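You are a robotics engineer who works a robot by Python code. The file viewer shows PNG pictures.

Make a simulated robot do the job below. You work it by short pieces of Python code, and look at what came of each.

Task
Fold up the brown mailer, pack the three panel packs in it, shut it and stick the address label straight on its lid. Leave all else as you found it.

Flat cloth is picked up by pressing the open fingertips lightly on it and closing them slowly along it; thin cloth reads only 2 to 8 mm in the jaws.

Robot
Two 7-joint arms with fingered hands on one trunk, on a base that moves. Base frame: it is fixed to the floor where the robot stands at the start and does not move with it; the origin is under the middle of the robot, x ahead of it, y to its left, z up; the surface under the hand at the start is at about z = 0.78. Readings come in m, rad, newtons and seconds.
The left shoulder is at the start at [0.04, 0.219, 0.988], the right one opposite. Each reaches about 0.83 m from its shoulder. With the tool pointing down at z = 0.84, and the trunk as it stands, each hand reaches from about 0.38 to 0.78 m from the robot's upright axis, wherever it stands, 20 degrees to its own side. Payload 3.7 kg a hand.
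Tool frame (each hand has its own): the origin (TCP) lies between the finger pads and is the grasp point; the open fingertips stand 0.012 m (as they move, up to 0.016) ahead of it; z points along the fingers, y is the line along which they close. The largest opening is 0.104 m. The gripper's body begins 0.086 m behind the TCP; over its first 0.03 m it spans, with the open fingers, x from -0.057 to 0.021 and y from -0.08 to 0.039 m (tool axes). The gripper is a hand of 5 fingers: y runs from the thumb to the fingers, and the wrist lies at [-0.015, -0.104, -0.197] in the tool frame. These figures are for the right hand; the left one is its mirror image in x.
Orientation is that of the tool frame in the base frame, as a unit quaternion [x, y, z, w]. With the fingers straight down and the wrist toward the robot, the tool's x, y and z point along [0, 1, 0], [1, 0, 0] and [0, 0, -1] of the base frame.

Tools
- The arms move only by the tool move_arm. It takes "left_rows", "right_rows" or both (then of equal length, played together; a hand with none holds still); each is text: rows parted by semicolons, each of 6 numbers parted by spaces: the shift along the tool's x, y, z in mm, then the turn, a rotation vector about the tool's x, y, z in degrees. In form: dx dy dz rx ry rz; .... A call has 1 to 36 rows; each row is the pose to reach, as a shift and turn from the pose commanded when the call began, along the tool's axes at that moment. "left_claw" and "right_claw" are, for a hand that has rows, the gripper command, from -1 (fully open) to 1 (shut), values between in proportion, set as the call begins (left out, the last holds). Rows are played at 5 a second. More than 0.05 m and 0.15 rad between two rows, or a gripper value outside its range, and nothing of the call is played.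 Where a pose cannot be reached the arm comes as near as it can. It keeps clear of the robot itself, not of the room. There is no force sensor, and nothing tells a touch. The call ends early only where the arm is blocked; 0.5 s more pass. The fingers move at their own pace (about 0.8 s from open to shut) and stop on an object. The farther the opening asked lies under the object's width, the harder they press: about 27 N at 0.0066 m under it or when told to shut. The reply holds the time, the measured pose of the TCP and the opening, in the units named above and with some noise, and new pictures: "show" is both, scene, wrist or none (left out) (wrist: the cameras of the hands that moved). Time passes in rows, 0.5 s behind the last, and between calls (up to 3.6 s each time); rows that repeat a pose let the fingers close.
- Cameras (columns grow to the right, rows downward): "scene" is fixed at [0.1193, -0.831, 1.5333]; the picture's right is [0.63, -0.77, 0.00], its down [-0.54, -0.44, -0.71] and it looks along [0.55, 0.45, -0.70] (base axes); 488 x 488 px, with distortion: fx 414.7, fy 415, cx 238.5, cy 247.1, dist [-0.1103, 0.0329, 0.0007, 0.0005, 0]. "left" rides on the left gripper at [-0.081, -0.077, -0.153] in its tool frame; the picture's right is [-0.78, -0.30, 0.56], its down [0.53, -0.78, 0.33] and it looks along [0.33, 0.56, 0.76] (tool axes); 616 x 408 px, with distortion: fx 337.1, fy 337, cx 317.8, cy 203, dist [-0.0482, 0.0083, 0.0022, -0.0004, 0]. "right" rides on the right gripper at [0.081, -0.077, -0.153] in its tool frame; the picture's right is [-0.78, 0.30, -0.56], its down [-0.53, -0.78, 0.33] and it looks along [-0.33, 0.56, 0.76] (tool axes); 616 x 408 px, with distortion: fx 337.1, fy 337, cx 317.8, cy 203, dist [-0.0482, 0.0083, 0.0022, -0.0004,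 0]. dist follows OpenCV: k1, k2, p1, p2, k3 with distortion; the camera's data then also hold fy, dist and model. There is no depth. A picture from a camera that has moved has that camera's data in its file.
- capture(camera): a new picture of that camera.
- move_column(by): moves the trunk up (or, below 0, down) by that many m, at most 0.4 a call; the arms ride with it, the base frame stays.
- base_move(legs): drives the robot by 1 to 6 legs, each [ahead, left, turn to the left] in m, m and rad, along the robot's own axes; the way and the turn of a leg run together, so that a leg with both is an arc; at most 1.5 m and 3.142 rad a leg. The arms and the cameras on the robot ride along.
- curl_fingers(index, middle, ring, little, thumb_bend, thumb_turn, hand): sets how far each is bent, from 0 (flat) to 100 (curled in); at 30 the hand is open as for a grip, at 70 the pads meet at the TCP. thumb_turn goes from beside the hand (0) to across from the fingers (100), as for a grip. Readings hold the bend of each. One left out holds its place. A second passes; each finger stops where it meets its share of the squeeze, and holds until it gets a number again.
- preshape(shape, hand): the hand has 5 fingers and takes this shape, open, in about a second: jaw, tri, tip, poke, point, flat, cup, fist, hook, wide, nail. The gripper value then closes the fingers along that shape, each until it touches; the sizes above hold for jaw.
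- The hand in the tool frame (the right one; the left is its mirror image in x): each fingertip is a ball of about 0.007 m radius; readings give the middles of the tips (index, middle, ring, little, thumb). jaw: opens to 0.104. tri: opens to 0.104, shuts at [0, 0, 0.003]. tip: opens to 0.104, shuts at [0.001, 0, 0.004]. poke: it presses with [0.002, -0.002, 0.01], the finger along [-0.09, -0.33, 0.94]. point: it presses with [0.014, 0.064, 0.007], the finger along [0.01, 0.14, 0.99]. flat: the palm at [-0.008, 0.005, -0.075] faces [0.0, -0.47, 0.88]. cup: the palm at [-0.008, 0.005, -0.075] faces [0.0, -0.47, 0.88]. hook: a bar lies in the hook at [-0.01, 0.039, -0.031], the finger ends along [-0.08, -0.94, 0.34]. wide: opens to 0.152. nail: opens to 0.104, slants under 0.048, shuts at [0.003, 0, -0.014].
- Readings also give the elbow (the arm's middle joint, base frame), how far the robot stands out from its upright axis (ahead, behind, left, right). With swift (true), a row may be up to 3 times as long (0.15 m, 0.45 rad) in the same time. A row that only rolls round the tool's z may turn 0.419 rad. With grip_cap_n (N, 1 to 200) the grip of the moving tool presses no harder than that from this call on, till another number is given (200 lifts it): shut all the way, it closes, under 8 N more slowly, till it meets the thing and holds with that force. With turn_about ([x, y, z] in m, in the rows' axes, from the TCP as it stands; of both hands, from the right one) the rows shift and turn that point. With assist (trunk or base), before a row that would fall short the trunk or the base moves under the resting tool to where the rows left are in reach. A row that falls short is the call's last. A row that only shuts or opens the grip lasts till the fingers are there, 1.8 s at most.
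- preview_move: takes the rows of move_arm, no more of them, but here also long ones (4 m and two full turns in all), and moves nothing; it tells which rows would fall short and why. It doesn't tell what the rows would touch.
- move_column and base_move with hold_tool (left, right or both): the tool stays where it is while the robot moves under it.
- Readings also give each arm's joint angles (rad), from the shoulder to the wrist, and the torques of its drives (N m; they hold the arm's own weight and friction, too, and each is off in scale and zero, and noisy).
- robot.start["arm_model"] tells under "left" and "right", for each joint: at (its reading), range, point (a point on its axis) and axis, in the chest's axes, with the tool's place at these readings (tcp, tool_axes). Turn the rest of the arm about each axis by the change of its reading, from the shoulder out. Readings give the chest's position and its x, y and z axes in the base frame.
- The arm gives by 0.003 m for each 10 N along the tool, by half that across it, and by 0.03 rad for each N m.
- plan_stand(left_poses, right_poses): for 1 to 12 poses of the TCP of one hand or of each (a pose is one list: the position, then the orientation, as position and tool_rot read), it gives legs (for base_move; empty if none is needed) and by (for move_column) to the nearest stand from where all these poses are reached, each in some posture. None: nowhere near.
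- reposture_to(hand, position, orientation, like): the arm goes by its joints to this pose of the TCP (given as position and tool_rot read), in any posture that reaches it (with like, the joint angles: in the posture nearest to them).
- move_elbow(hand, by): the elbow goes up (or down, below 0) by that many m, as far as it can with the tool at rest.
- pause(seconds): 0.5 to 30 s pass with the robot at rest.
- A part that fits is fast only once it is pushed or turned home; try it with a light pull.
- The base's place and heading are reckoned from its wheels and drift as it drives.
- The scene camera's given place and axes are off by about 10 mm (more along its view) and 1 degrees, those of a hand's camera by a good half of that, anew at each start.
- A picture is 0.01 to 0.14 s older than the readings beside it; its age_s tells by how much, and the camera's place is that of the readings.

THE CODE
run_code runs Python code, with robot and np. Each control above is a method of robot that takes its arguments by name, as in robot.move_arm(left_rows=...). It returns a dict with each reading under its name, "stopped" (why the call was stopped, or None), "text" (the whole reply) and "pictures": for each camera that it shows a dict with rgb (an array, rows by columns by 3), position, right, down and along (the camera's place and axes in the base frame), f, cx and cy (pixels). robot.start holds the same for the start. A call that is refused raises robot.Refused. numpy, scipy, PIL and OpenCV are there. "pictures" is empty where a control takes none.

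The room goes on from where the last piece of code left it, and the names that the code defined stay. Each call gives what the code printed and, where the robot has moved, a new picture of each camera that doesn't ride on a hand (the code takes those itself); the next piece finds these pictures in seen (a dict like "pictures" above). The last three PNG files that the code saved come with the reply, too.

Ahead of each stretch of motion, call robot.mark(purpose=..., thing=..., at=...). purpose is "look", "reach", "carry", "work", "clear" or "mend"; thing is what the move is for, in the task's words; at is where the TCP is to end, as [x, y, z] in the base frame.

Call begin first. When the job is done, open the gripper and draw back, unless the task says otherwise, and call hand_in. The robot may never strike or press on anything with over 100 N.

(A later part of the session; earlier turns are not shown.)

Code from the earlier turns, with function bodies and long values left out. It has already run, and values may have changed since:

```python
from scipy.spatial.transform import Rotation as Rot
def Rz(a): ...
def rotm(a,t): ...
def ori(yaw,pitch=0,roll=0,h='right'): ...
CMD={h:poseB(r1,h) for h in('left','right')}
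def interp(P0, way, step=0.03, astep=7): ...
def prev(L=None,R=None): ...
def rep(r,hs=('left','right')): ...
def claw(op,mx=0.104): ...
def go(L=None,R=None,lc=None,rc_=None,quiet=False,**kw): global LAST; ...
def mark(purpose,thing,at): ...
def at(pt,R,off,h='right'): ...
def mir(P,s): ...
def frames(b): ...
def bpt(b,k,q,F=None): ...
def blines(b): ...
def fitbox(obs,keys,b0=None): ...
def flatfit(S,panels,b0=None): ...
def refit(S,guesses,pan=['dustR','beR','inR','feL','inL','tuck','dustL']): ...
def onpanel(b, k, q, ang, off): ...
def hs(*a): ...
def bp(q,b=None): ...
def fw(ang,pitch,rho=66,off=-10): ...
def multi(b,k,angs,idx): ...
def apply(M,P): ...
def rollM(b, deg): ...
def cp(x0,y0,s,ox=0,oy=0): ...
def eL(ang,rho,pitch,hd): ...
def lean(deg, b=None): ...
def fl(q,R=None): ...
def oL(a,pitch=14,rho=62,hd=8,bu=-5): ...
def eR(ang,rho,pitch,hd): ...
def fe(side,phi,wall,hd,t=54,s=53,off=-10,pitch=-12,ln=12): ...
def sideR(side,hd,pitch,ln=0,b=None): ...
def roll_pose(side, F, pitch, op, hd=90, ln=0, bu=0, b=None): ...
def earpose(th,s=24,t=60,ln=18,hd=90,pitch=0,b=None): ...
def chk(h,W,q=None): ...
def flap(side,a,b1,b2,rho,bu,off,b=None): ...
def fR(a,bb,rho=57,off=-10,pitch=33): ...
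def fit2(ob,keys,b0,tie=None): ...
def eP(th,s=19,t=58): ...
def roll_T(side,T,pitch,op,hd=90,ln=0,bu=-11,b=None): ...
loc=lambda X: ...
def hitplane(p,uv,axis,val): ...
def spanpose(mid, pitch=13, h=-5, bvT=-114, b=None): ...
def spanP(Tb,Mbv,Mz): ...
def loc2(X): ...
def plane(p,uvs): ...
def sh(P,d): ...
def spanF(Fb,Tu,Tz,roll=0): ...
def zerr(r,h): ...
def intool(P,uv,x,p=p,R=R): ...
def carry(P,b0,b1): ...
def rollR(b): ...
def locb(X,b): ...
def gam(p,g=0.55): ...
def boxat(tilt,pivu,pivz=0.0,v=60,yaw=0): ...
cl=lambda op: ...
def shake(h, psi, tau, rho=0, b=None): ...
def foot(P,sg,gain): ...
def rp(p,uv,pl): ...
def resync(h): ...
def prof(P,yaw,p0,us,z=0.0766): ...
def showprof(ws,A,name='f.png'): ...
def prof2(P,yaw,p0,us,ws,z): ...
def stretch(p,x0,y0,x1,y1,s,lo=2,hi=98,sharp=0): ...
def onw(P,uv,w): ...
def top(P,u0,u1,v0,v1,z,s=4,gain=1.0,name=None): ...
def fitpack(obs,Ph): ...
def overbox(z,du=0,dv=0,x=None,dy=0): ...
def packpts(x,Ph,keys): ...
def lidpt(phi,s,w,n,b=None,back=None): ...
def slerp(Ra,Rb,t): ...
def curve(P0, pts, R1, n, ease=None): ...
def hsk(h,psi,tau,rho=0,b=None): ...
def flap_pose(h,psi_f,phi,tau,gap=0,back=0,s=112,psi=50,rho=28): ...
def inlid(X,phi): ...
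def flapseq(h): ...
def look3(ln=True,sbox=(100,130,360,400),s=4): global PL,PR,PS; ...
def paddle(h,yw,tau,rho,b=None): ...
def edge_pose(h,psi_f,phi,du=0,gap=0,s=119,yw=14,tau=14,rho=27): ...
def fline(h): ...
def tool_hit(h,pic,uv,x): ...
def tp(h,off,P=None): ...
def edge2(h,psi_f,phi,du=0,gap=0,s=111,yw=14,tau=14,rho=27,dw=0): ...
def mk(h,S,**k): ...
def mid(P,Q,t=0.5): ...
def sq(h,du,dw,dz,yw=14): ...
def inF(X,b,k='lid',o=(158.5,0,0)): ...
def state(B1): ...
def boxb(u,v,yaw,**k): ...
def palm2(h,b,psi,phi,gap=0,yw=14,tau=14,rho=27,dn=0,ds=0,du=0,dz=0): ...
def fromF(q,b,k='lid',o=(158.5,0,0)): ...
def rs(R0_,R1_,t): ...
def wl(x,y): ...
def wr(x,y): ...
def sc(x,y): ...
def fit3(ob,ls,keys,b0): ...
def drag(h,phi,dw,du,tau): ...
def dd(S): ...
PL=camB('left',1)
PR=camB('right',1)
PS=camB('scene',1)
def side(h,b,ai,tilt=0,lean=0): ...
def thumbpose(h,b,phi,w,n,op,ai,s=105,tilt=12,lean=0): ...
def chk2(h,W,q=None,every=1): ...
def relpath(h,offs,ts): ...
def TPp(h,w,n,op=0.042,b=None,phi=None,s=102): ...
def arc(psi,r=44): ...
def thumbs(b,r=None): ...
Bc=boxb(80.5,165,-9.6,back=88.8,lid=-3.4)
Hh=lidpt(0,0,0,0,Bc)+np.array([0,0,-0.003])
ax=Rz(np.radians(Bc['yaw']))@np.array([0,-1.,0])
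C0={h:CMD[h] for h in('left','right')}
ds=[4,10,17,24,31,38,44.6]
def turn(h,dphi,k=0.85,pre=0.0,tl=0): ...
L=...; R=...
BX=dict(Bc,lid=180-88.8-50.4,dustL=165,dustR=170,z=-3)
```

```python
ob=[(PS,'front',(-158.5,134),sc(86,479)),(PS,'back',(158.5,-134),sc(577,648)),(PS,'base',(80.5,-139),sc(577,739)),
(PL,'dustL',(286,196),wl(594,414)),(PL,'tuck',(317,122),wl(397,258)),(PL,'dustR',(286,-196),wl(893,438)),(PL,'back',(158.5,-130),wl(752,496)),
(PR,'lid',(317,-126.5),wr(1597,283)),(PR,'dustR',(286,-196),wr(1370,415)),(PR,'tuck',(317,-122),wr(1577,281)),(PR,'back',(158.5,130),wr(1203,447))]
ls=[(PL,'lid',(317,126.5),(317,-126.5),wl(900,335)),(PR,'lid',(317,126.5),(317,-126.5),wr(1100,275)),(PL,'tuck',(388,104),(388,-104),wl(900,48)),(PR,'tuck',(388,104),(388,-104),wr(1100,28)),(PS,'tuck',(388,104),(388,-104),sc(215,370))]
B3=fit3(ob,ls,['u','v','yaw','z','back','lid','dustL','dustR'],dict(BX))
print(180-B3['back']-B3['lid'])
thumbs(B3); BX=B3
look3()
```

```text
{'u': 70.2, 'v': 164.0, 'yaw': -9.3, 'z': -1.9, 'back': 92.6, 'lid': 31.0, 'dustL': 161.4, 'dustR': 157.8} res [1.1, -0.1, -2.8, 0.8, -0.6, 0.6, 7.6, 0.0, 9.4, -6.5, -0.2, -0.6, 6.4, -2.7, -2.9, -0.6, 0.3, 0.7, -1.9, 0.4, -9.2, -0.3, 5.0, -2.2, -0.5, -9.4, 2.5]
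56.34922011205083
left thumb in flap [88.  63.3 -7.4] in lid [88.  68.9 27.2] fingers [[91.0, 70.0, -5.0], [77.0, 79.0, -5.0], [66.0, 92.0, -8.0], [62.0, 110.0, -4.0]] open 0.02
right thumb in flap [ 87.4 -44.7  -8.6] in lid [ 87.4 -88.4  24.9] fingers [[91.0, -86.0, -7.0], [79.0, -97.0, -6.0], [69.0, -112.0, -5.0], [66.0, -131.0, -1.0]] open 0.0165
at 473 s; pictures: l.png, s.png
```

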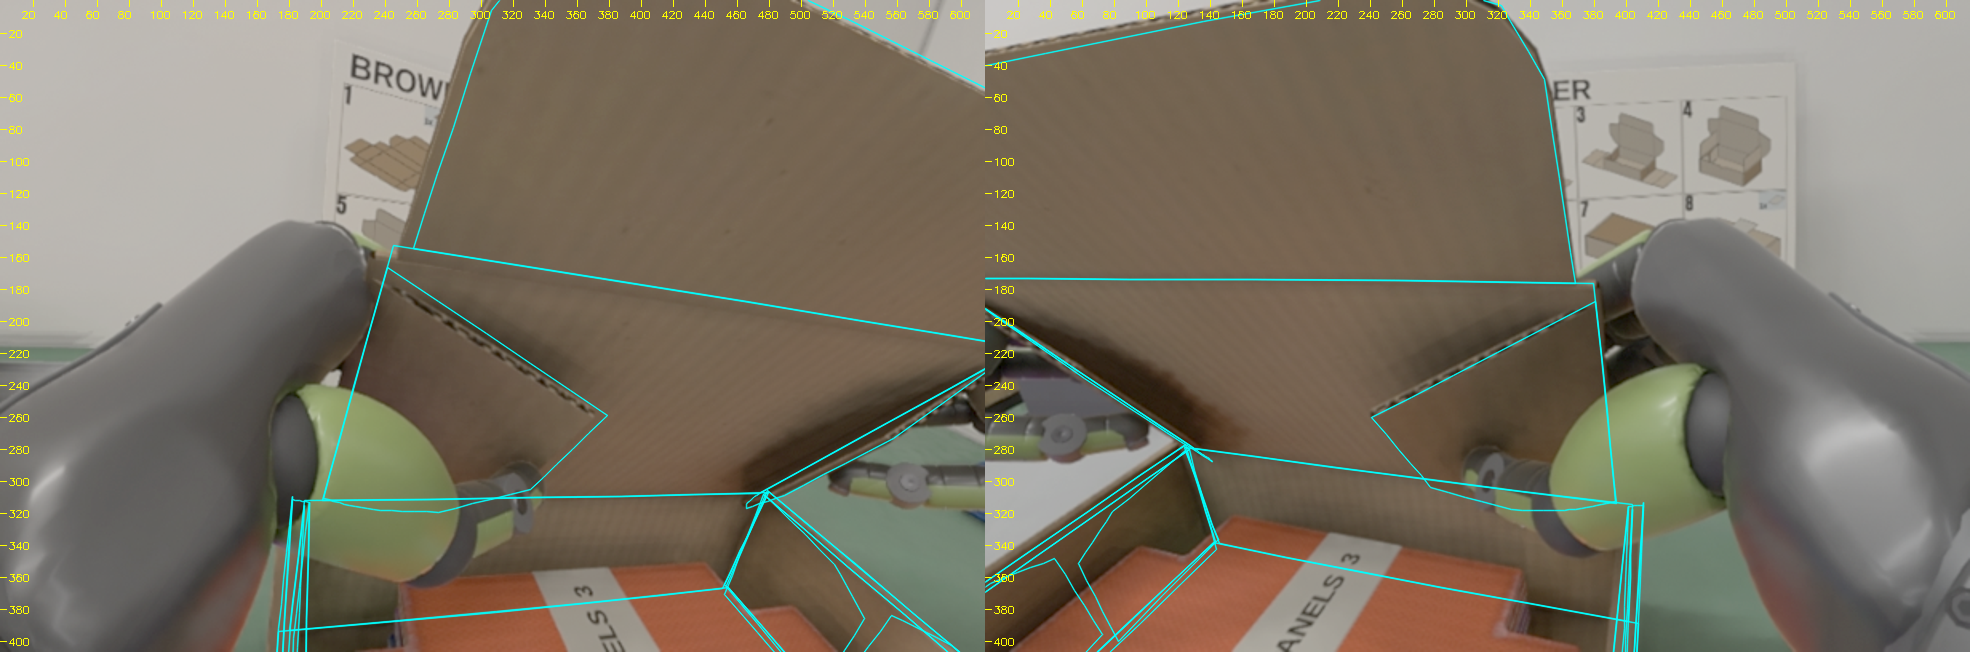

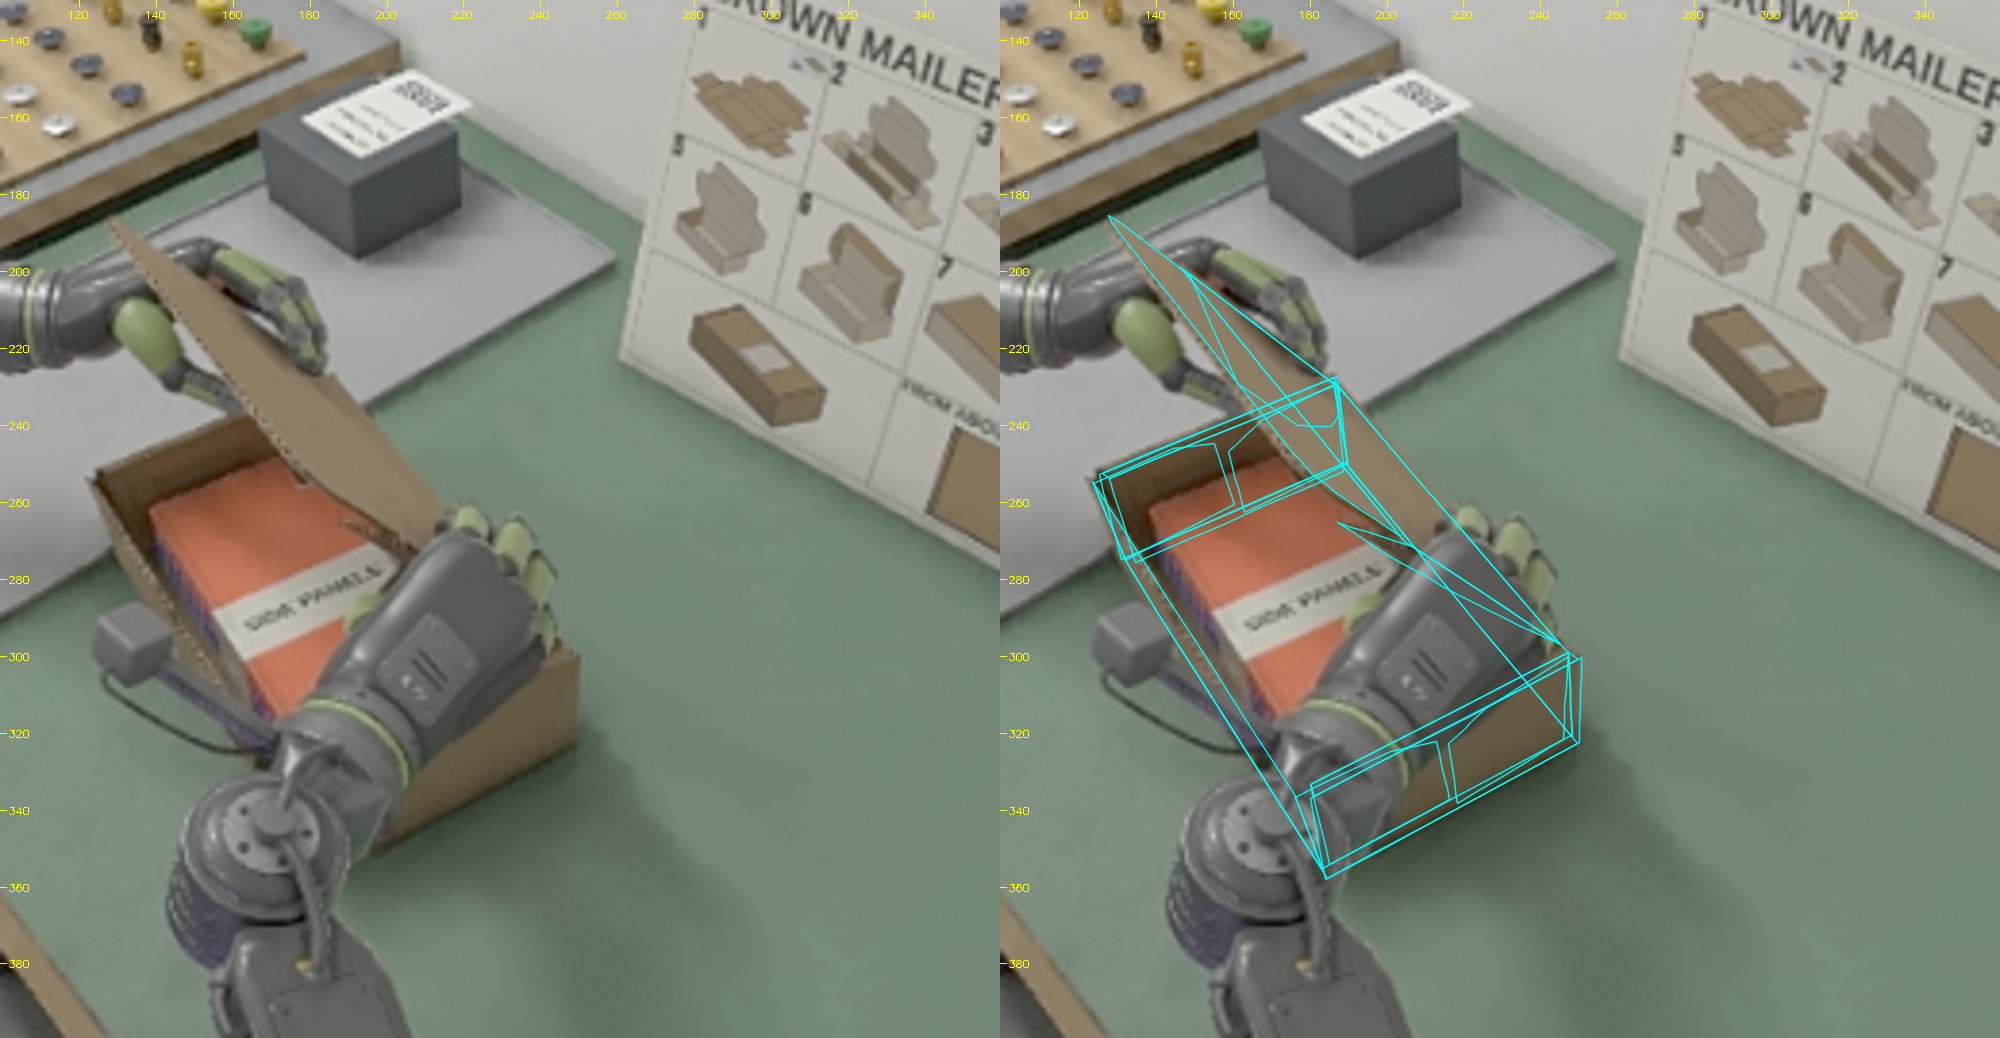

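```python
Bc=dict(B3,z=0); ph=56.3
def bx(q,b=None):
    b=b or Bc; return bpt(b,'base',q)[0]
def chain(phi,th,d,off=9.0,hu=84,hz=74.5):
    f=np.radians(phi); a=np.radians(phi-th)
    C=np.array([hu-158.5*np.cos(f),hz+158.5*np.sin(f)]); t=np.array([-np.cos(a),np.sin(a)]); n=np.array([np.sin(a),np.cos(a)])
    return C+d*t+off*n, C, C+71*t
OPR=0.058; THR=np.array([0,-(OPR/2+0.0078),0.003])
def rthumb(phi,th,d,pitch,roll=0,yaw=15,w=-30,off=9,hu=84,du=0,dz=0):
    T,_,_=chain(phi,th,d,off,hu)
    return at(bx((T[0]+du,w,T[1]+dz)),ori(Bc['yaw']+yaw,pitch,roll,'right'),THR,'right')
for yw,rl in((15,(30,20,10)),(25,(30,20,10)),(15,(40,30,20))):
    print(yw,rl)
    W0=[sh(CMD['right'],Rz(np.radians(Bc['yaw']))@np.array([-5,-100,5]))]
    W=interp(CMD['right'],[W0[0]+(3,),rthumb(56,0,60,5,rl[0],yw,w=-170,off=50)+(6,),rthumb(56,0,60,5,rl[0],yw,off=12)+(3,),rthumb(30,0,60,20,rl[1],yw)+(3,),rthumb(0,0,60,39,rl[2],yw)+(3,),rthumb(6,45,56,39,rl[2],yw)+(3,),rthumb(27,98,50,39,rl[2],yw)+(3,)])
    chk2('right',W,every=3)
print(LIM if 'LIM' in globals() else [ (j['range']) for j in robot.start['arm_model']['right']['joints']])
```

```text
15 (30, 20, 10)
  [ 39. -22. 150.] [ 0.9   1.03 -1.18  2.22 -0.16 -0.73  2.12] e 0.0001 m 0.30 elb [-295. -392.  188.]
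  [ 61. -12. 220.] [ 1.5   0.99 -1.38  2.07  0.81 -0.76  1.57] e 0.0001 m 0.44 elb [-249. -384.  283.]
  [ 82.  -2. 289.] [ 1.81  0.77 -1.42  1.67  1.52 -1.02  1.03] e 0.0001 m 0.85 elb [-206. -337.  354.]
  [ 76. 105. 273.] [ 1.82  0.52 -1.48  1.65  1.34 -1.    1.31] e 0.0000 m 0.86 elb [-164. -272.  366.]
  [ 24. 149. 227.] [ 1.83  0.44 -1.6   1.95  0.9  -1.1   1.73] e 0.0001 m 0.57 elb [-154. -247.  369.]
  [-27. 157. 142.] [ 1.7   0.25 -1.87  2.2   0.29 -1.54  2.08] e 0.0002 m 0.31 elb [-129. -190.  329.]
  [-33. 157.  95.] [ 1.61  0.14 -2.03  2.16  0.07 -1.69  2.16] e 0.0002 m 0.31 elb [-122. -158.  296.]
  [ -2. 152. 114.] [ 1.66  0.2  -2.    2.12  0.12 -1.58  2.12] e 0.0000 m 0.40 elb [-125. -176.  315.]
  [ 11. 150. 128.] [ 1.69  0.22 -1.98  2.1   0.15 -1.52  2.1 ] e 0.0000 m 0.42 elb [-127. -183.  324.]
 max step 0.33
25 (30, 20, 10)
  [ 39. -22. 150.] [ 0.9   1.03 -1.18  2.22 -0.16 -0.73  2.12] e 0.0001 m 0.30 elb [-295. -392.  188.]
  [ 60.  -9. 220.] [ 1.56  1.   -1.46  2.03  0.93 -0.64  1.44] e 0.0000 m 0.49 elb [-251. -386.  294.]
  [ 81.   4. 289.] [ 1.85  0.75 -1.5   1.56  1.76 -0.95  0.73] e 0.0002 m 0.95 elb [-205. -333.  363.]
  [ 75. 112. 273.] [ 1.87  0.52 -1.57  1.56  1.59 -0.87  1.02] e 0.0000 m 0.92 elb [-167. -270.  378.]
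  [ 23. 155. 227.] [ 1.91  0.47 -1.72  1.9   1.02 -0.84  1.58] e 0.0000 m 0.61 elb [-164. -257.  389.]
  [-28. 162. 142.] [ 1.71  0.35 -1.89  2.22  0.22 -1.31  2.01] e 0.0000 m 0.29 elb [-137. -221.  330.]
  [-34. 162.  95.] [ 1.59  0.27 -2.03  2.19 -0.05 -1.47  2.07] e 0.0002 m 0.32 elb [-128. -198.  290.]
  [ -3. 157. 114.] [ 1.65  0.31 -2.    2.14  0.   -1.35  2.05] e 0.0000 m 0.37 elb [-132. -212.  309.]
  [ 10. 154. 128.] [ 1.68  0.33 -1.98  2.12  0.04 -1.29  2.04] e 0.0000 m 0.39 elb [-135. -218.  319.]
 max step 0.38
15 (40, 30, 20)
  [ 39. -22. 150.] [ 0.9   1.03 -1.18  2.22 -0.16 -0.73  2.12] e 0.0001 m 0.30 elb [-295. -392.  188.]
  [ 61. -12. 220.] [ 1.47  1.01 -1.39  2.06  0.8  -0.65  1.61] e 0.0000 m 0.45 elb [-257. -390.  280.]
  [ 82.  -3. 289.] [ 1.78  0.84 -1.45  1.67  1.64 -0.85  1.  ] e 0.0001 m 0.84 elb [-219. -353.  343.]
  [ 76. 105. 273.] [ 1.8   0.6  -1.52  1.69  1.39 -0.81  1.35] e 0.0000 m 0.83 elb [-174. -293.  357.]
  [ 24. 149. 227.] [ 1.79  0.53 -1.63  1.98  0.83 -0.91  1.83] e 0.0001 m 0.53 elb [-162. -273.  355.]
  [-27. 156. 141.] [ 1.6   0.38 -1.83  2.24  0.13 -1.37  2.1 ] e 0.0002 m 0.27 elb [-138. -232.  297.]
  [-33. 157.  95.] [ 1.49  0.31 -1.98  2.2  -0.13 -1.51  2.14] e 0.0002 m 0.31 elb [-133. -209.  261.]
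  [ -2. 152. 114.] [ 1.55  0.35 -1.94  2.15 -0.07 -1.39  2.12] e 0.0000 m 0.36 elb [-135. -223.  281.]
  [ 11. 149. 127.] [ 1.59  0.37 -1.92  2.13 -0.03 -1.34  2.11] e 0.0000 m 0.38 elb [-137. -228.  291.]
 max step 0.33
Traceback (most recent call last):
  File "code314", line 17, in <module>
    print(LIM if 'LIM' in globals() else [ (j['range']) for j in robot.start['arm_model']['right']['joints']])
                                                                 ~~~~~~~~~~~~~~~~~~~~~~~~~~~~~~~~~^^^^^^^^^^
KeyError: 'joints'
at 473 s; pictures: none, as the robot has not moved
```

```python
Rr=CMD['right'][1]; Rt=rthumb(56,0,60,5,35,20)[1]
def rT(q,t): return at(fromF(q,B3),rs(Rr,Rt,t),THR,'right')
q0=inF(tp('right',THR,CMD['right']),B3); print(q0)
R=[rT((88,-102,47),0),rT((90,-124,47),0),rT((96,-150,44),0.04),rT((112,-174,36),0.16),rT((140,-180,18),0.3),rT((168,-176,-4),0.44),rT((194,-160,-24),0.58),rT((212,-130,-32),0.72),rT((218,-92,-32),0.85),rT((218,-56,-26),0.95),rT((218,-34,-17),1),rT((218,-30,-11),1)]
print(Rot.from_matrix(Rt@Rr.T).magnitude()*57.3)
JR=[(0.006,0.036,0.004),(-0.028,0.037,0),(-0.043,0.037,-0.015),THR,(0,-0.052,-0.04),(0.013,-0.031,-0.085)]
for P in R: print([inF(tp('right',t,P),B3).round(0).tolist() for t in JR])
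prev(None,R)
```

```text
[ 88.218 -84.839  45.352]
37.08473054097559
[[89.0, -105.0, -26.0], [66.0, -131.0, -23.0], [65.0, -152.0, -21.0], [88.0, -102.0, 47.0], [118.0, -132.0, 64.0], [157.0, -159.0, 44.0]]
[[91.0, -127.0, -26.0], [68.0, -153.0, -23.0], [67.0, -174.0, -21.0], [90.0, -124.0, 47.0], [120.0, -154.0, 64.0], [159.0, -181.0, 44.0]]
[[95.0, -151.0, -29.0], [73.0, -177.0, -27.0], [72.0, -198.0, -25.0], [96.0, -150.0, 44.0], [126.0, -180.0, 60.0], [165.0, -207.0, 39.0]]
[[108.0, -171.0, -37.0], [86.0, -197.0, -35.0], [85.0, -218.0, -34.0], [112.0, -174.0, 36.0], [143.0, -205.0, 49.0], [181.0, -229.0, 24.0]]
[[131.0, -172.0, -54.0], [110.0, -199.0, -53.0], [109.0, -220.0, -53.0], [140.0, -180.0, 18.0], [172.0, -211.0, 27.0], [208.0, -234.0, -2.0]]
[[155.0, -163.0, -75.0], [134.0, -190.0, -74.0], [134.0, -211.0, -76.0], [168.0, -176.0, -4.0], [201.0, -208.0, 1.0], [235.0, -228.0, -31.0]]
[[177.0, -143.0, -93.0], [156.0, -170.0, -93.0], [156.0, -191.0, -96.0], [194.0, -160.0, -24.0], [227.0, -191.0, -23.0], [260.0, -209.0, -59.0]]
[[191.0, -108.0, -98.0], [170.0, -136.0, -99.0], [170.0, -156.0, -104.0], [212.0, -130.0, -32.0], [245.0, -161.0, -35.0], [276.0, -176.0, -74.0]]
[[193.0, -66.0, -96.0], [172.0, -94.0, -97.0], [172.0, -114.0, -103.0], [218.0, -92.0, -32.0], [251.0, -122.0, -39.0], [280.0, -134.0, -80.0]]
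[[190.0, -28.0, -87.0], [170.0, -55.0, -89.0], [169.0, -75.0, -96.0], [218.0, -56.0, -26.0], [251.0, -86.0, -36.0], [278.0, -95.0, -78.0]]
[[189.0, -4.0, -77.0], [169.0, -32.0, -79.0], [168.0, -51.0, -86.0], [218.0, -34.0, -17.0], [251.0, -63.0, -28.0], [277.0, -72.0, -72.0]]
[[189.0, -0.0, -71.0], [169.0, -28.0, -73.0], [168.0, -47.0, -80.0], [218.0, -30.0, -11.0], [251.0, -59.0, -22.0], [277.0, -68.0, -66.0]]
every row is in reach
right fingertips at the last pose, as now bent (base frame): [[0.536, -0.346, 1.055], [0.538, -0.359, 1.045], [0.542, -0.376, 1.039], [0.541, -0.395, 1.04], [0.506, -0.353, 1.049]]
at 473 s; pictures: scene
```

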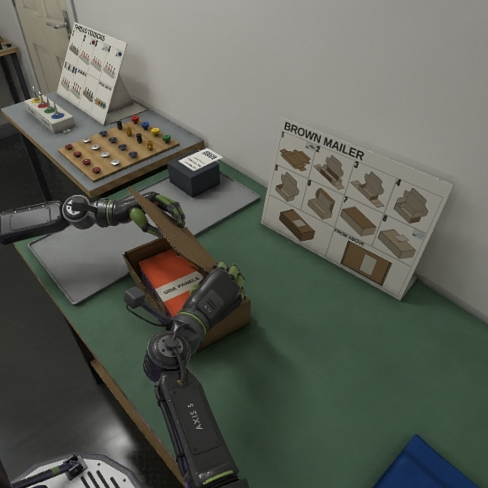

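```python
Rall=R
mark('clear','right dust flap of the mailer',Rall[3][0])
r=go(R=Rall[:4],rc_=claw(OPR))
rep(r,['left'])
BX=dict(B3,dustR=90)
look3()
```

```text
right p [ 59.4 -13.4 167.7] err [ 1.5  0.1 -0.3] [-0.  -0.1 -0.3] open 0.0585 q [ 1.12  1.   -1.27  2.15  0.14 -0.7   1.96] elb [-273. -390.  213.]
   tips [[91.6, -12.5, 186.0], [94.5, -25.4, 174.6], [97.1, -39.7, 166.3], [96.1, -58.7, 165.7], [28.1, -5.5, 148.9]] tq [12.   2.8  6.4  1.7 -0.7  0.3 -0. ]
left p [100.7 234.  145. ] err [-0.5  0.4  1.9] [ 0.1 -0.4 -0.1] open 0.0197 q [ 0.67  0.91 -0.73  1.7   2.13 -0.24 -0.2 ] elb [-295.  545.  139.]
   tips [[112.6, 228.5, 156.3], [120.9, 235.8, 143.4], [132.1, 247.1, 135.3], [134.1, 264.9, 129.8], [87.2, 230.9, 134.4]] tq [10.   9.7  3.1  3.3  0.2 -0.  -0.2]
at 475 s; pictures: scene, l.png, s.png
```

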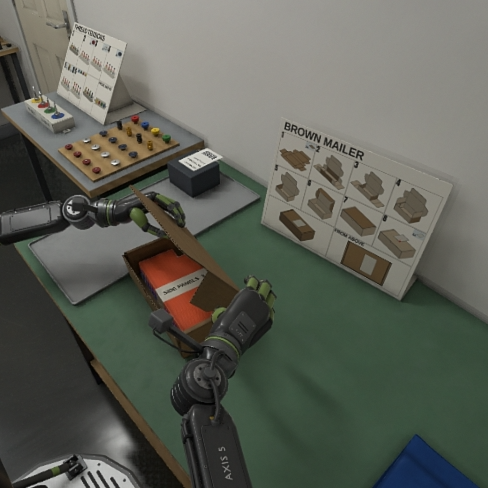

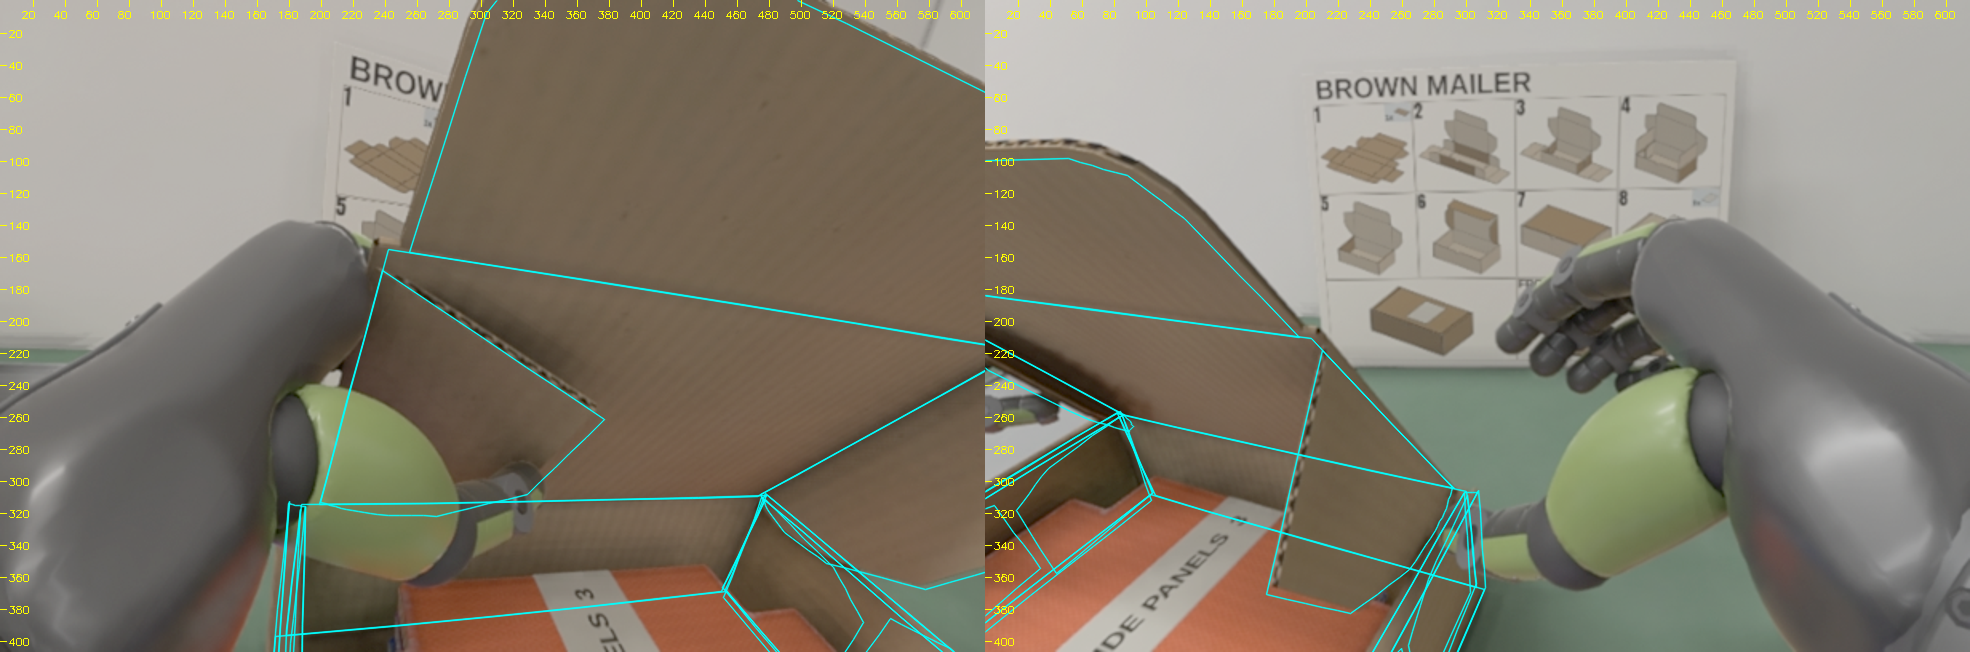

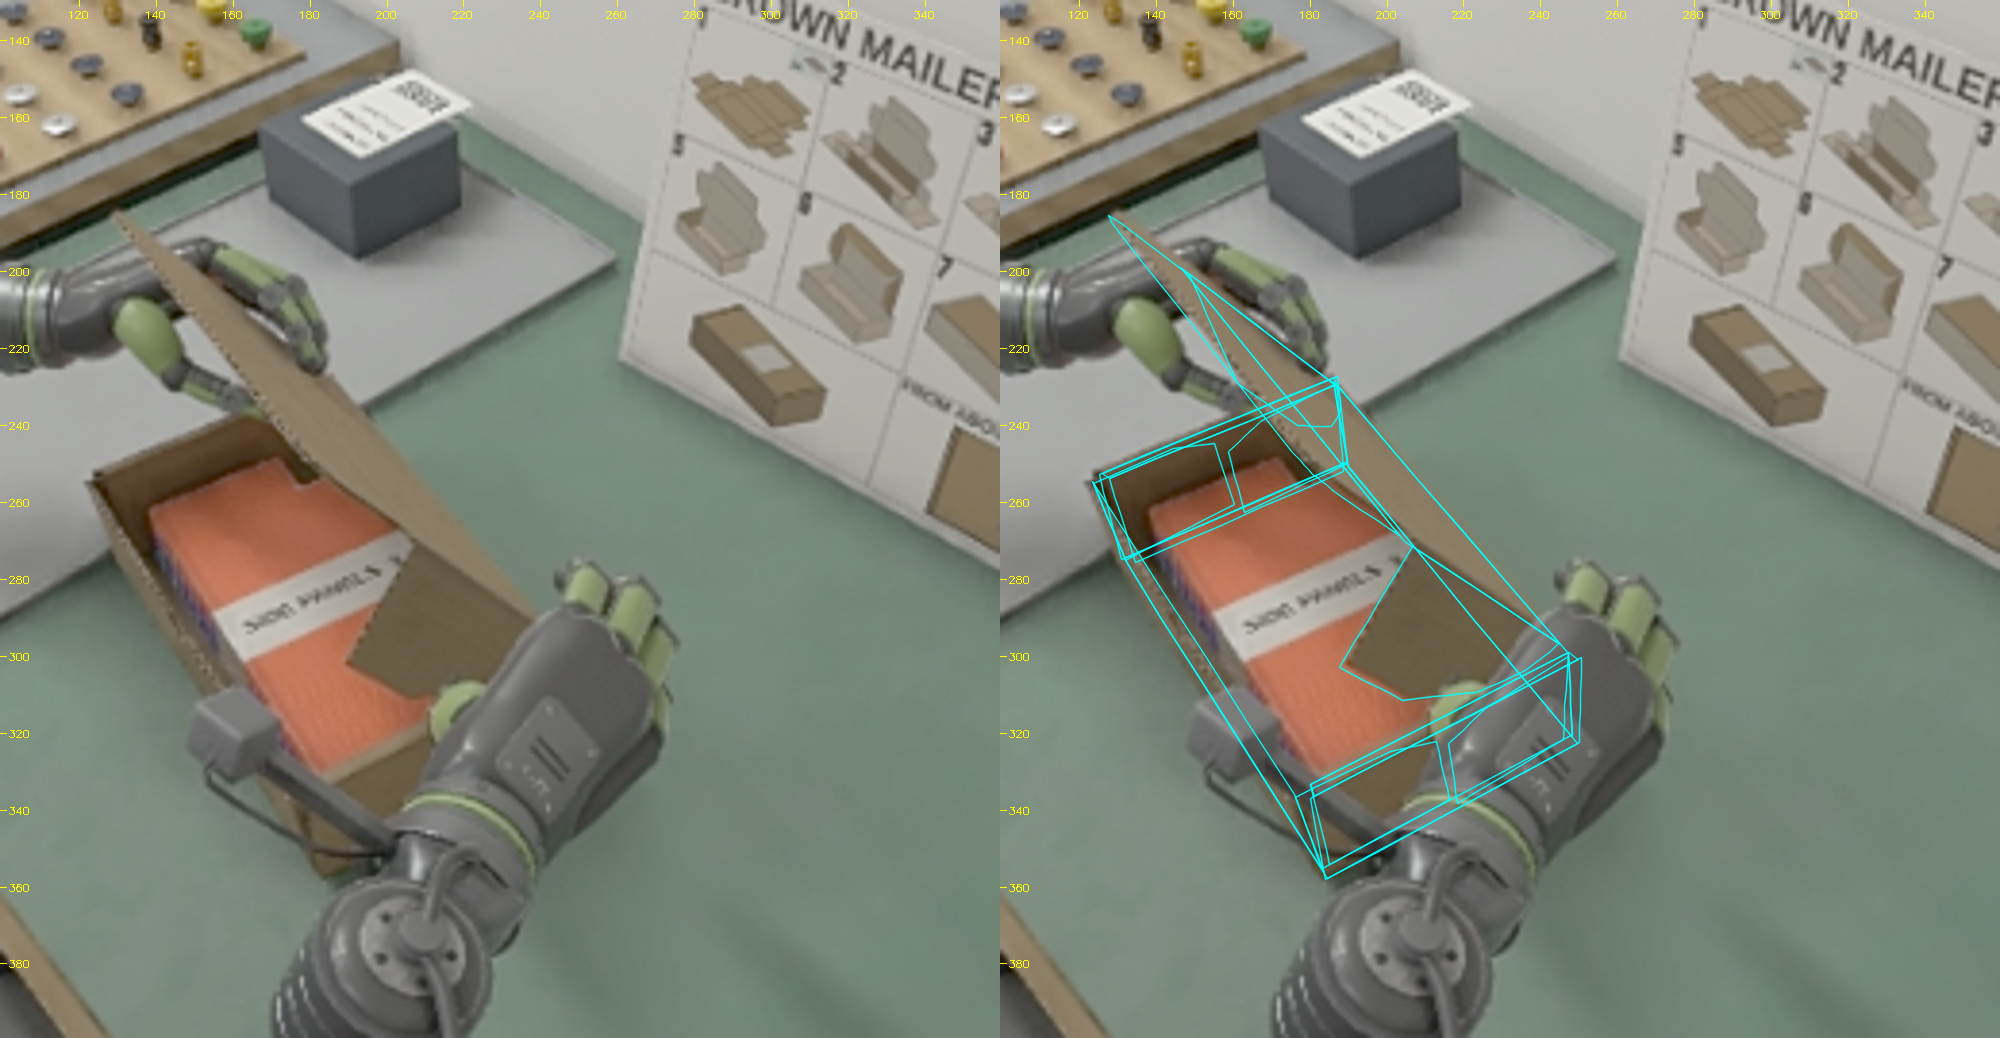

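```python
mark('reach','lid of the mailer',Rall[-1][0])
r=go(R=Rall[4:])
rep(r,['left'])
look3()
```

```text
right p [ 66.7 146.  268.7] err [-0.5  0.9 -0.5] [-0.  -0.4  0.1] open 0.058 q [ 1.76  0.47 -1.45  1.63  1.36 -0.91  1.28] elb [-153. -257.  351.]
   tips [[100.9, 159.9, 272.2], [104.0, 145.7, 262.6], [108.3, 130.9, 256.0], [113.7, 112.8, 258.7], [32.0, 141.4, 262.5]] tq [15.5 -0.   6.4 -0.9 -0.3  0.8 -0. ]
left p [100.3 234.3 144.4] err [-1.   0.7  1.3] [ 0.1 -0.1  0. ] open 0.0195 q [ 0.66  0.91 -0.73  1.7   2.13 -0.25 -0.2 ] elb [-294.  547.  140.]
   tips [[110.8, 228.8, 155.9], [120.4, 236.2, 142.7], [131.5, 247.5, 134.6], [133.5, 265.3, 129.1], [86.7, 231.3, 133.9]] tq [10.7  9.5  3.4  3.   0.2  0.2 -0.2]
at 478 s; pictures: scene, l.png, s.png
```

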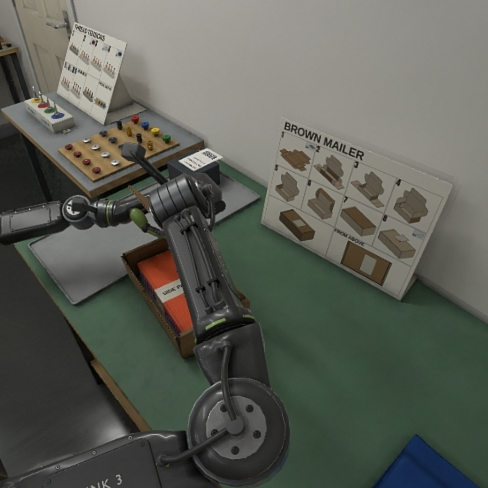

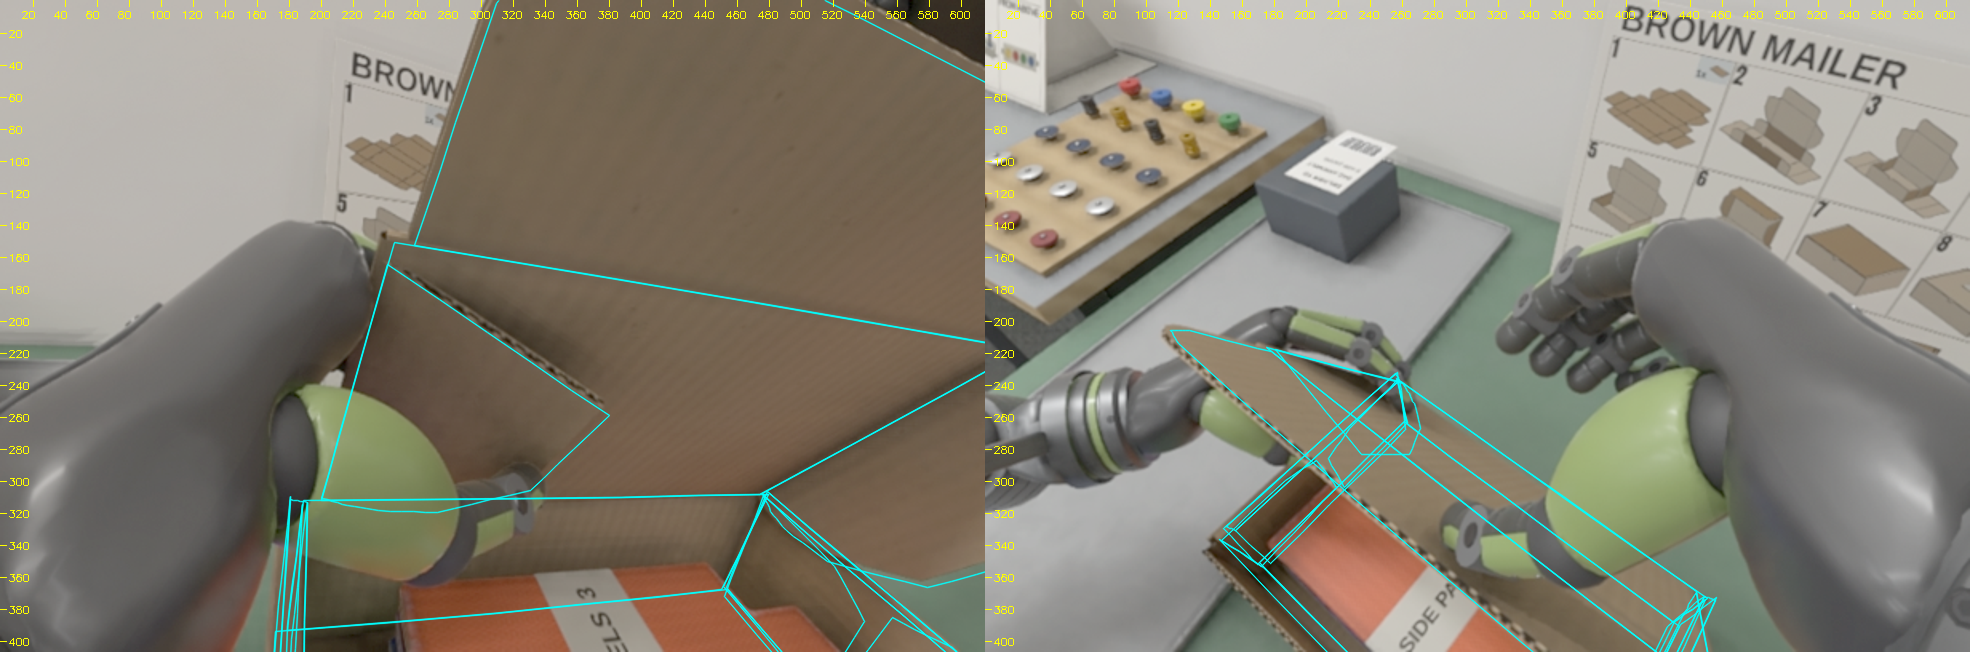

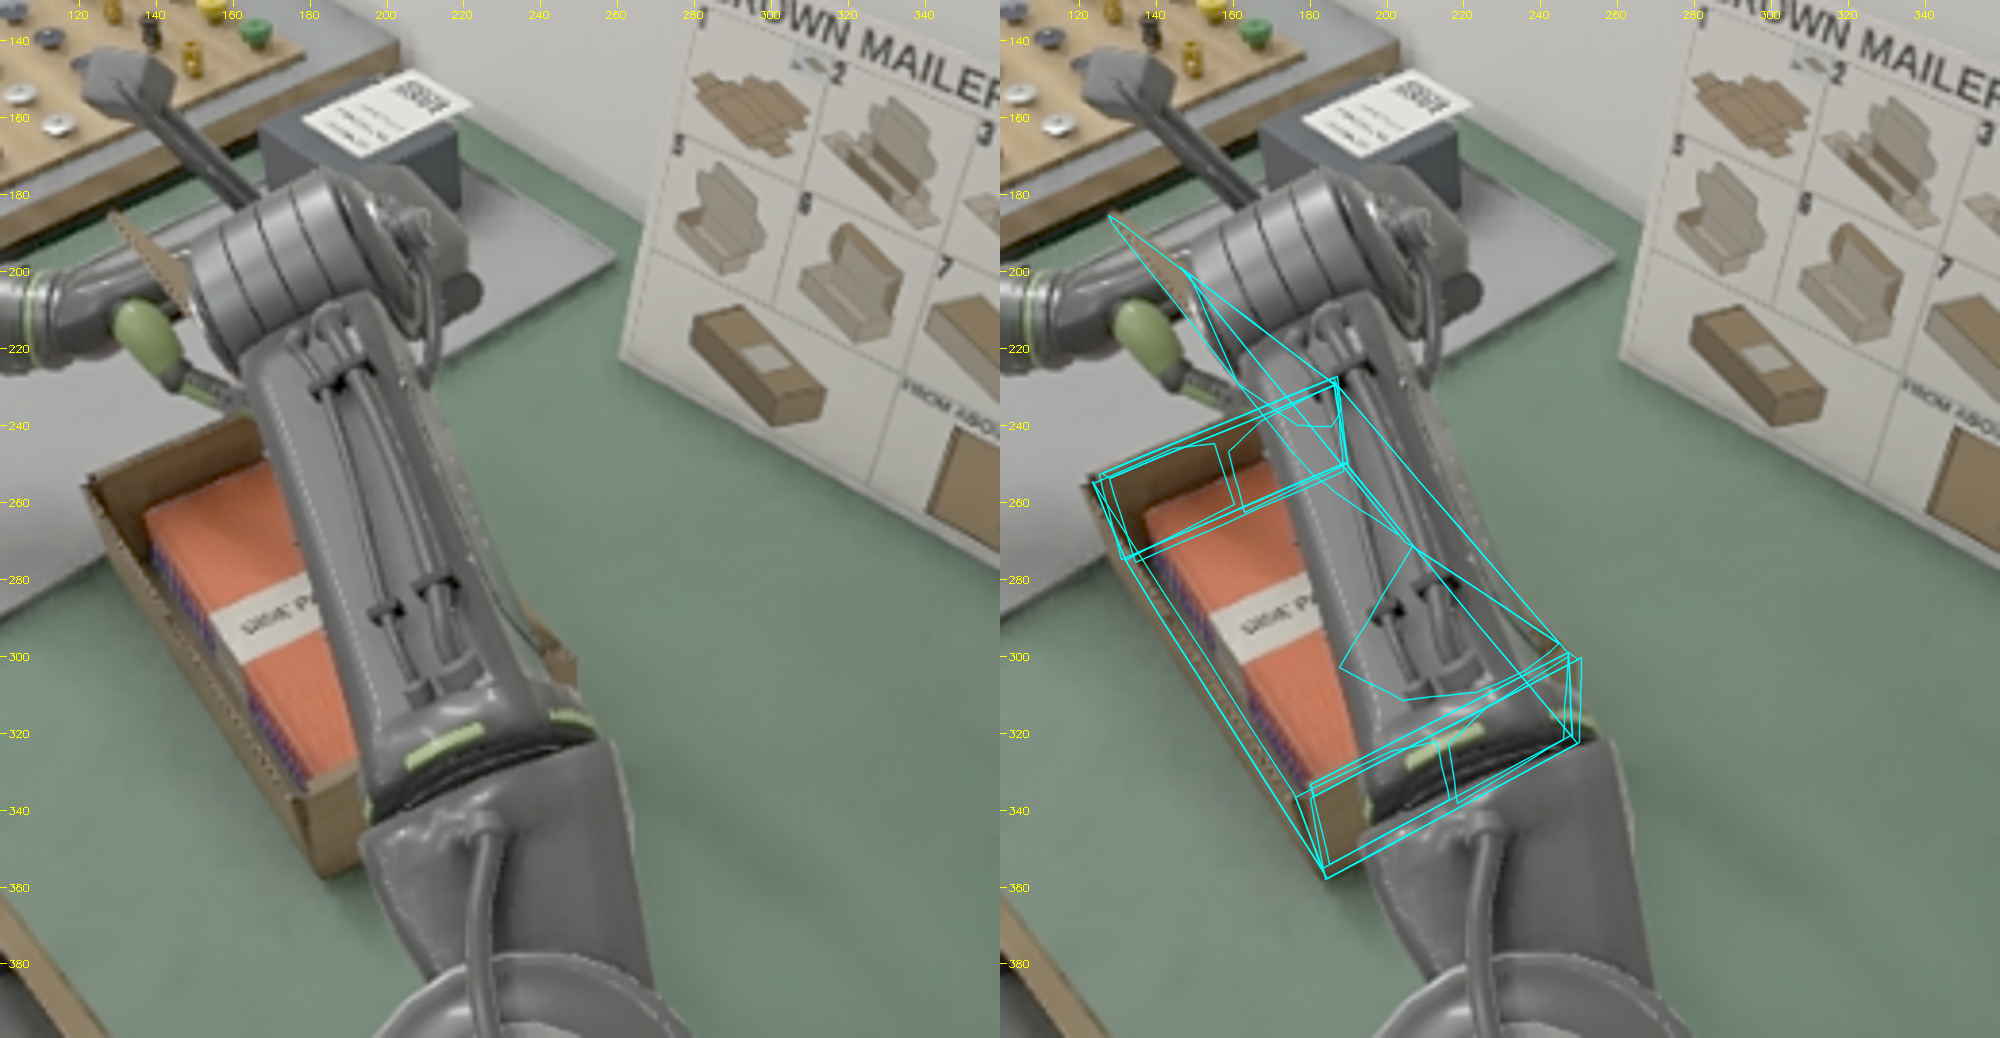

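```python
OPL=0.046; THL=np.array([0,-(OPL/2+0.0078),0.003])
Rl=CMD['left'][1]
RL2=side('left',Bc,80,62)
def lT(q,t): return at(fromF(q,B3),rs(Rl,RL2,t),THL,'left')
print(inF(tp('left',THL,CMD['left']),B3), Rot.from_matrix(RL2@Rl.T).magnitude()*57.3)
L1=[lT((89,84,41),0),lT((90,104,44),0),lT((92,127,45),0.02),lT((97,152,42),0.1),lT((108,176,32),0.22)]
def lB(q,t=1): return at(bx(q),rs(Rl,RL2,t),THL,'left')
print(locb(tp('left',THL,L1[-1]),Bc))
L2=[lB((20,182,160),0.36),lB((46,172,170),0.5),lB((68,150,170),0.64),lB((80,118,160),0.78),lB((82,80,146),0.9),lB((78,44,128),1),lB((73,16,110),1),lB((72,5,98),1)]
chk2('left',L1+L2,every=2)
R2=[rthumb(f,0,60,p_,r_,20,off=o_,hu=h_) for f,p_,r_,o_,h_ in[(50,8,33,11,79),(43,12,30,11,80),(35,17,27,11,81),(27,22,23,10.5,82),(19,28,19,10,83),(12,33,15,10,83),(6,37,12,9.5,83),(2,39,10,9,83)]]
print(locb(tp('right',THR,CMD['right']),Bc),[locb(tp('right',THR,P),Bc).round(0).tolist() for P in R2])
prev(L1+L2,[CMD['right']]*5+R2)
```

```text
[87.374 66.355 40.715] 45.15358963431205
[ -9.579 176.    148.204]
  [103. 271. 144.] [ 0.59  0.91 -0.59  1.63  2.21 -0.38 -0.3 ] e 0.0000 m 0.65 elb [-306.  550.  131.]
  [110. 319. 149.] [ 0.64  0.99 -0.59  1.56  2.22 -0.48 -0.25] e 0.0000 m 0.64 elb [-310.  566.  156.]
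  [148. 342. 172.] [ 1.02  1.01 -0.87  1.41  1.98 -0.61  0.08] e 0.0000 m 0.89 elb [-271.  567.  207.]
  [191. 302. 178.] [ 1.32  0.83 -1.1   1.26  1.66 -0.76  0.4 ] e 0.0000 m 1.20 elb [-211.  528.  243.]
  [195. 231. 150.] [ 1.43  0.66 -1.28  1.25  1.41 -0.87  0.74] e 0.0001 m 1.06 elb [-173.  486.  262.]
  [176. 170. 113.] [ 1.43  0.56 -1.37  1.32  1.23 -0.89  0.99] e 0.0000 m 0.96 elb [-157.  459.  257.]
  [173. 159. 101.] [ 1.41  0.55 -1.38  1.33  1.2  -0.87  1.02] e 0.0000 m 0.95 elb [-155.  454.  251.]
 max step 0.23
[-34.738 -30.    263.599] [[-53.0, -30.0, 249.0], [-72.0, -30.0, 232.0], [-92.0, -30.0, 209.0], [-108.0, -30.0, 183.0], [-120.0, -30.0, 155.0], [-129.0, -30.0, 130.0], [-133.0, -30.0, 107.0], [-135.0, -30.0, 91.0]]
every row is in reach
left fingertips at the last pose, as now bent (base frame): [[0.643, -0.363, 0.884], [0.647, -0.348, 0.876], [0.654, -0.332, 0.872], [0.655, -0.314, 0.876], [0.611, -0.353, 0.882]]
right fingertips at the last pose, as now bent (base frame): [[0.447, -0.315, 0.921], [0.449, -0.332, 0.918], [0.451, -0.349, 0.919], [0.447, -0.365, 0.928], [0.391, -0.324, 0.875]]
at 478 s; pictures: scene
```

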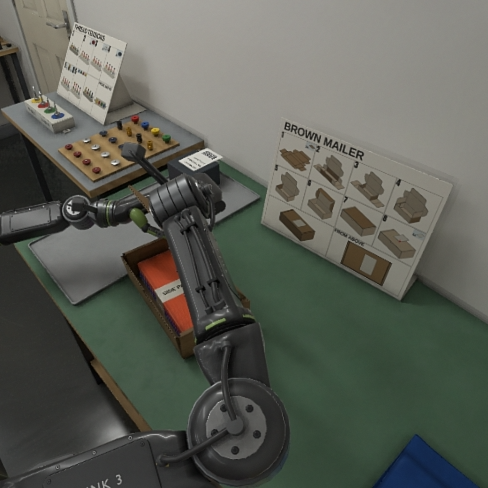

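```python
mark('clear','left dust flap of the mailer',L1[-1][0])
r=go(L=L1,lc=cl(OPL))
rep(r,['right'])
BX=dict(B3,dustR=89,dustL=88)
look3()
```

```text
left p [115.7 341.2 163.2] err [-0.9 -0.2  0.8] [ 0.   0.  -0.3] open 0.0462 q [ 0.79  1.06 -0.7   1.54  2.14 -0.54 -0.1 ] elb [-306.  578.  182.]
   tips [[142.3, 333.6, 178.0], [148.4, 345.1, 164.6], [153.2, 357.4, 155.2], [157.6, 374.9, 153.2], [88.4, 338.5, 149.2]] tq [11.4 11.5  4.7  2.7  0.8  0.5 -0.2]
right p [ 67.6 145.3 269. ] err [ 0.4  0.2 -0.2] [-0.2 -0.3 -0. ] open 0.0586 q [ 1.79  0.47 -1.47  1.62  1.38 -0.9   1.28] elb [-155. -263.  357.]
   tips [[101.8, 159.2, 272.3], [104.9, 144.9, 262.8], [109.2, 130.1, 256.3], [114.5, 112.0, 259.0], [31.0, 140.2, 263.0]] tq [15.6 -0.7  6.3 -0.8 -0.3  0.7 -0. ]
at 480 s; pictures: scene, l.png, s.png
```

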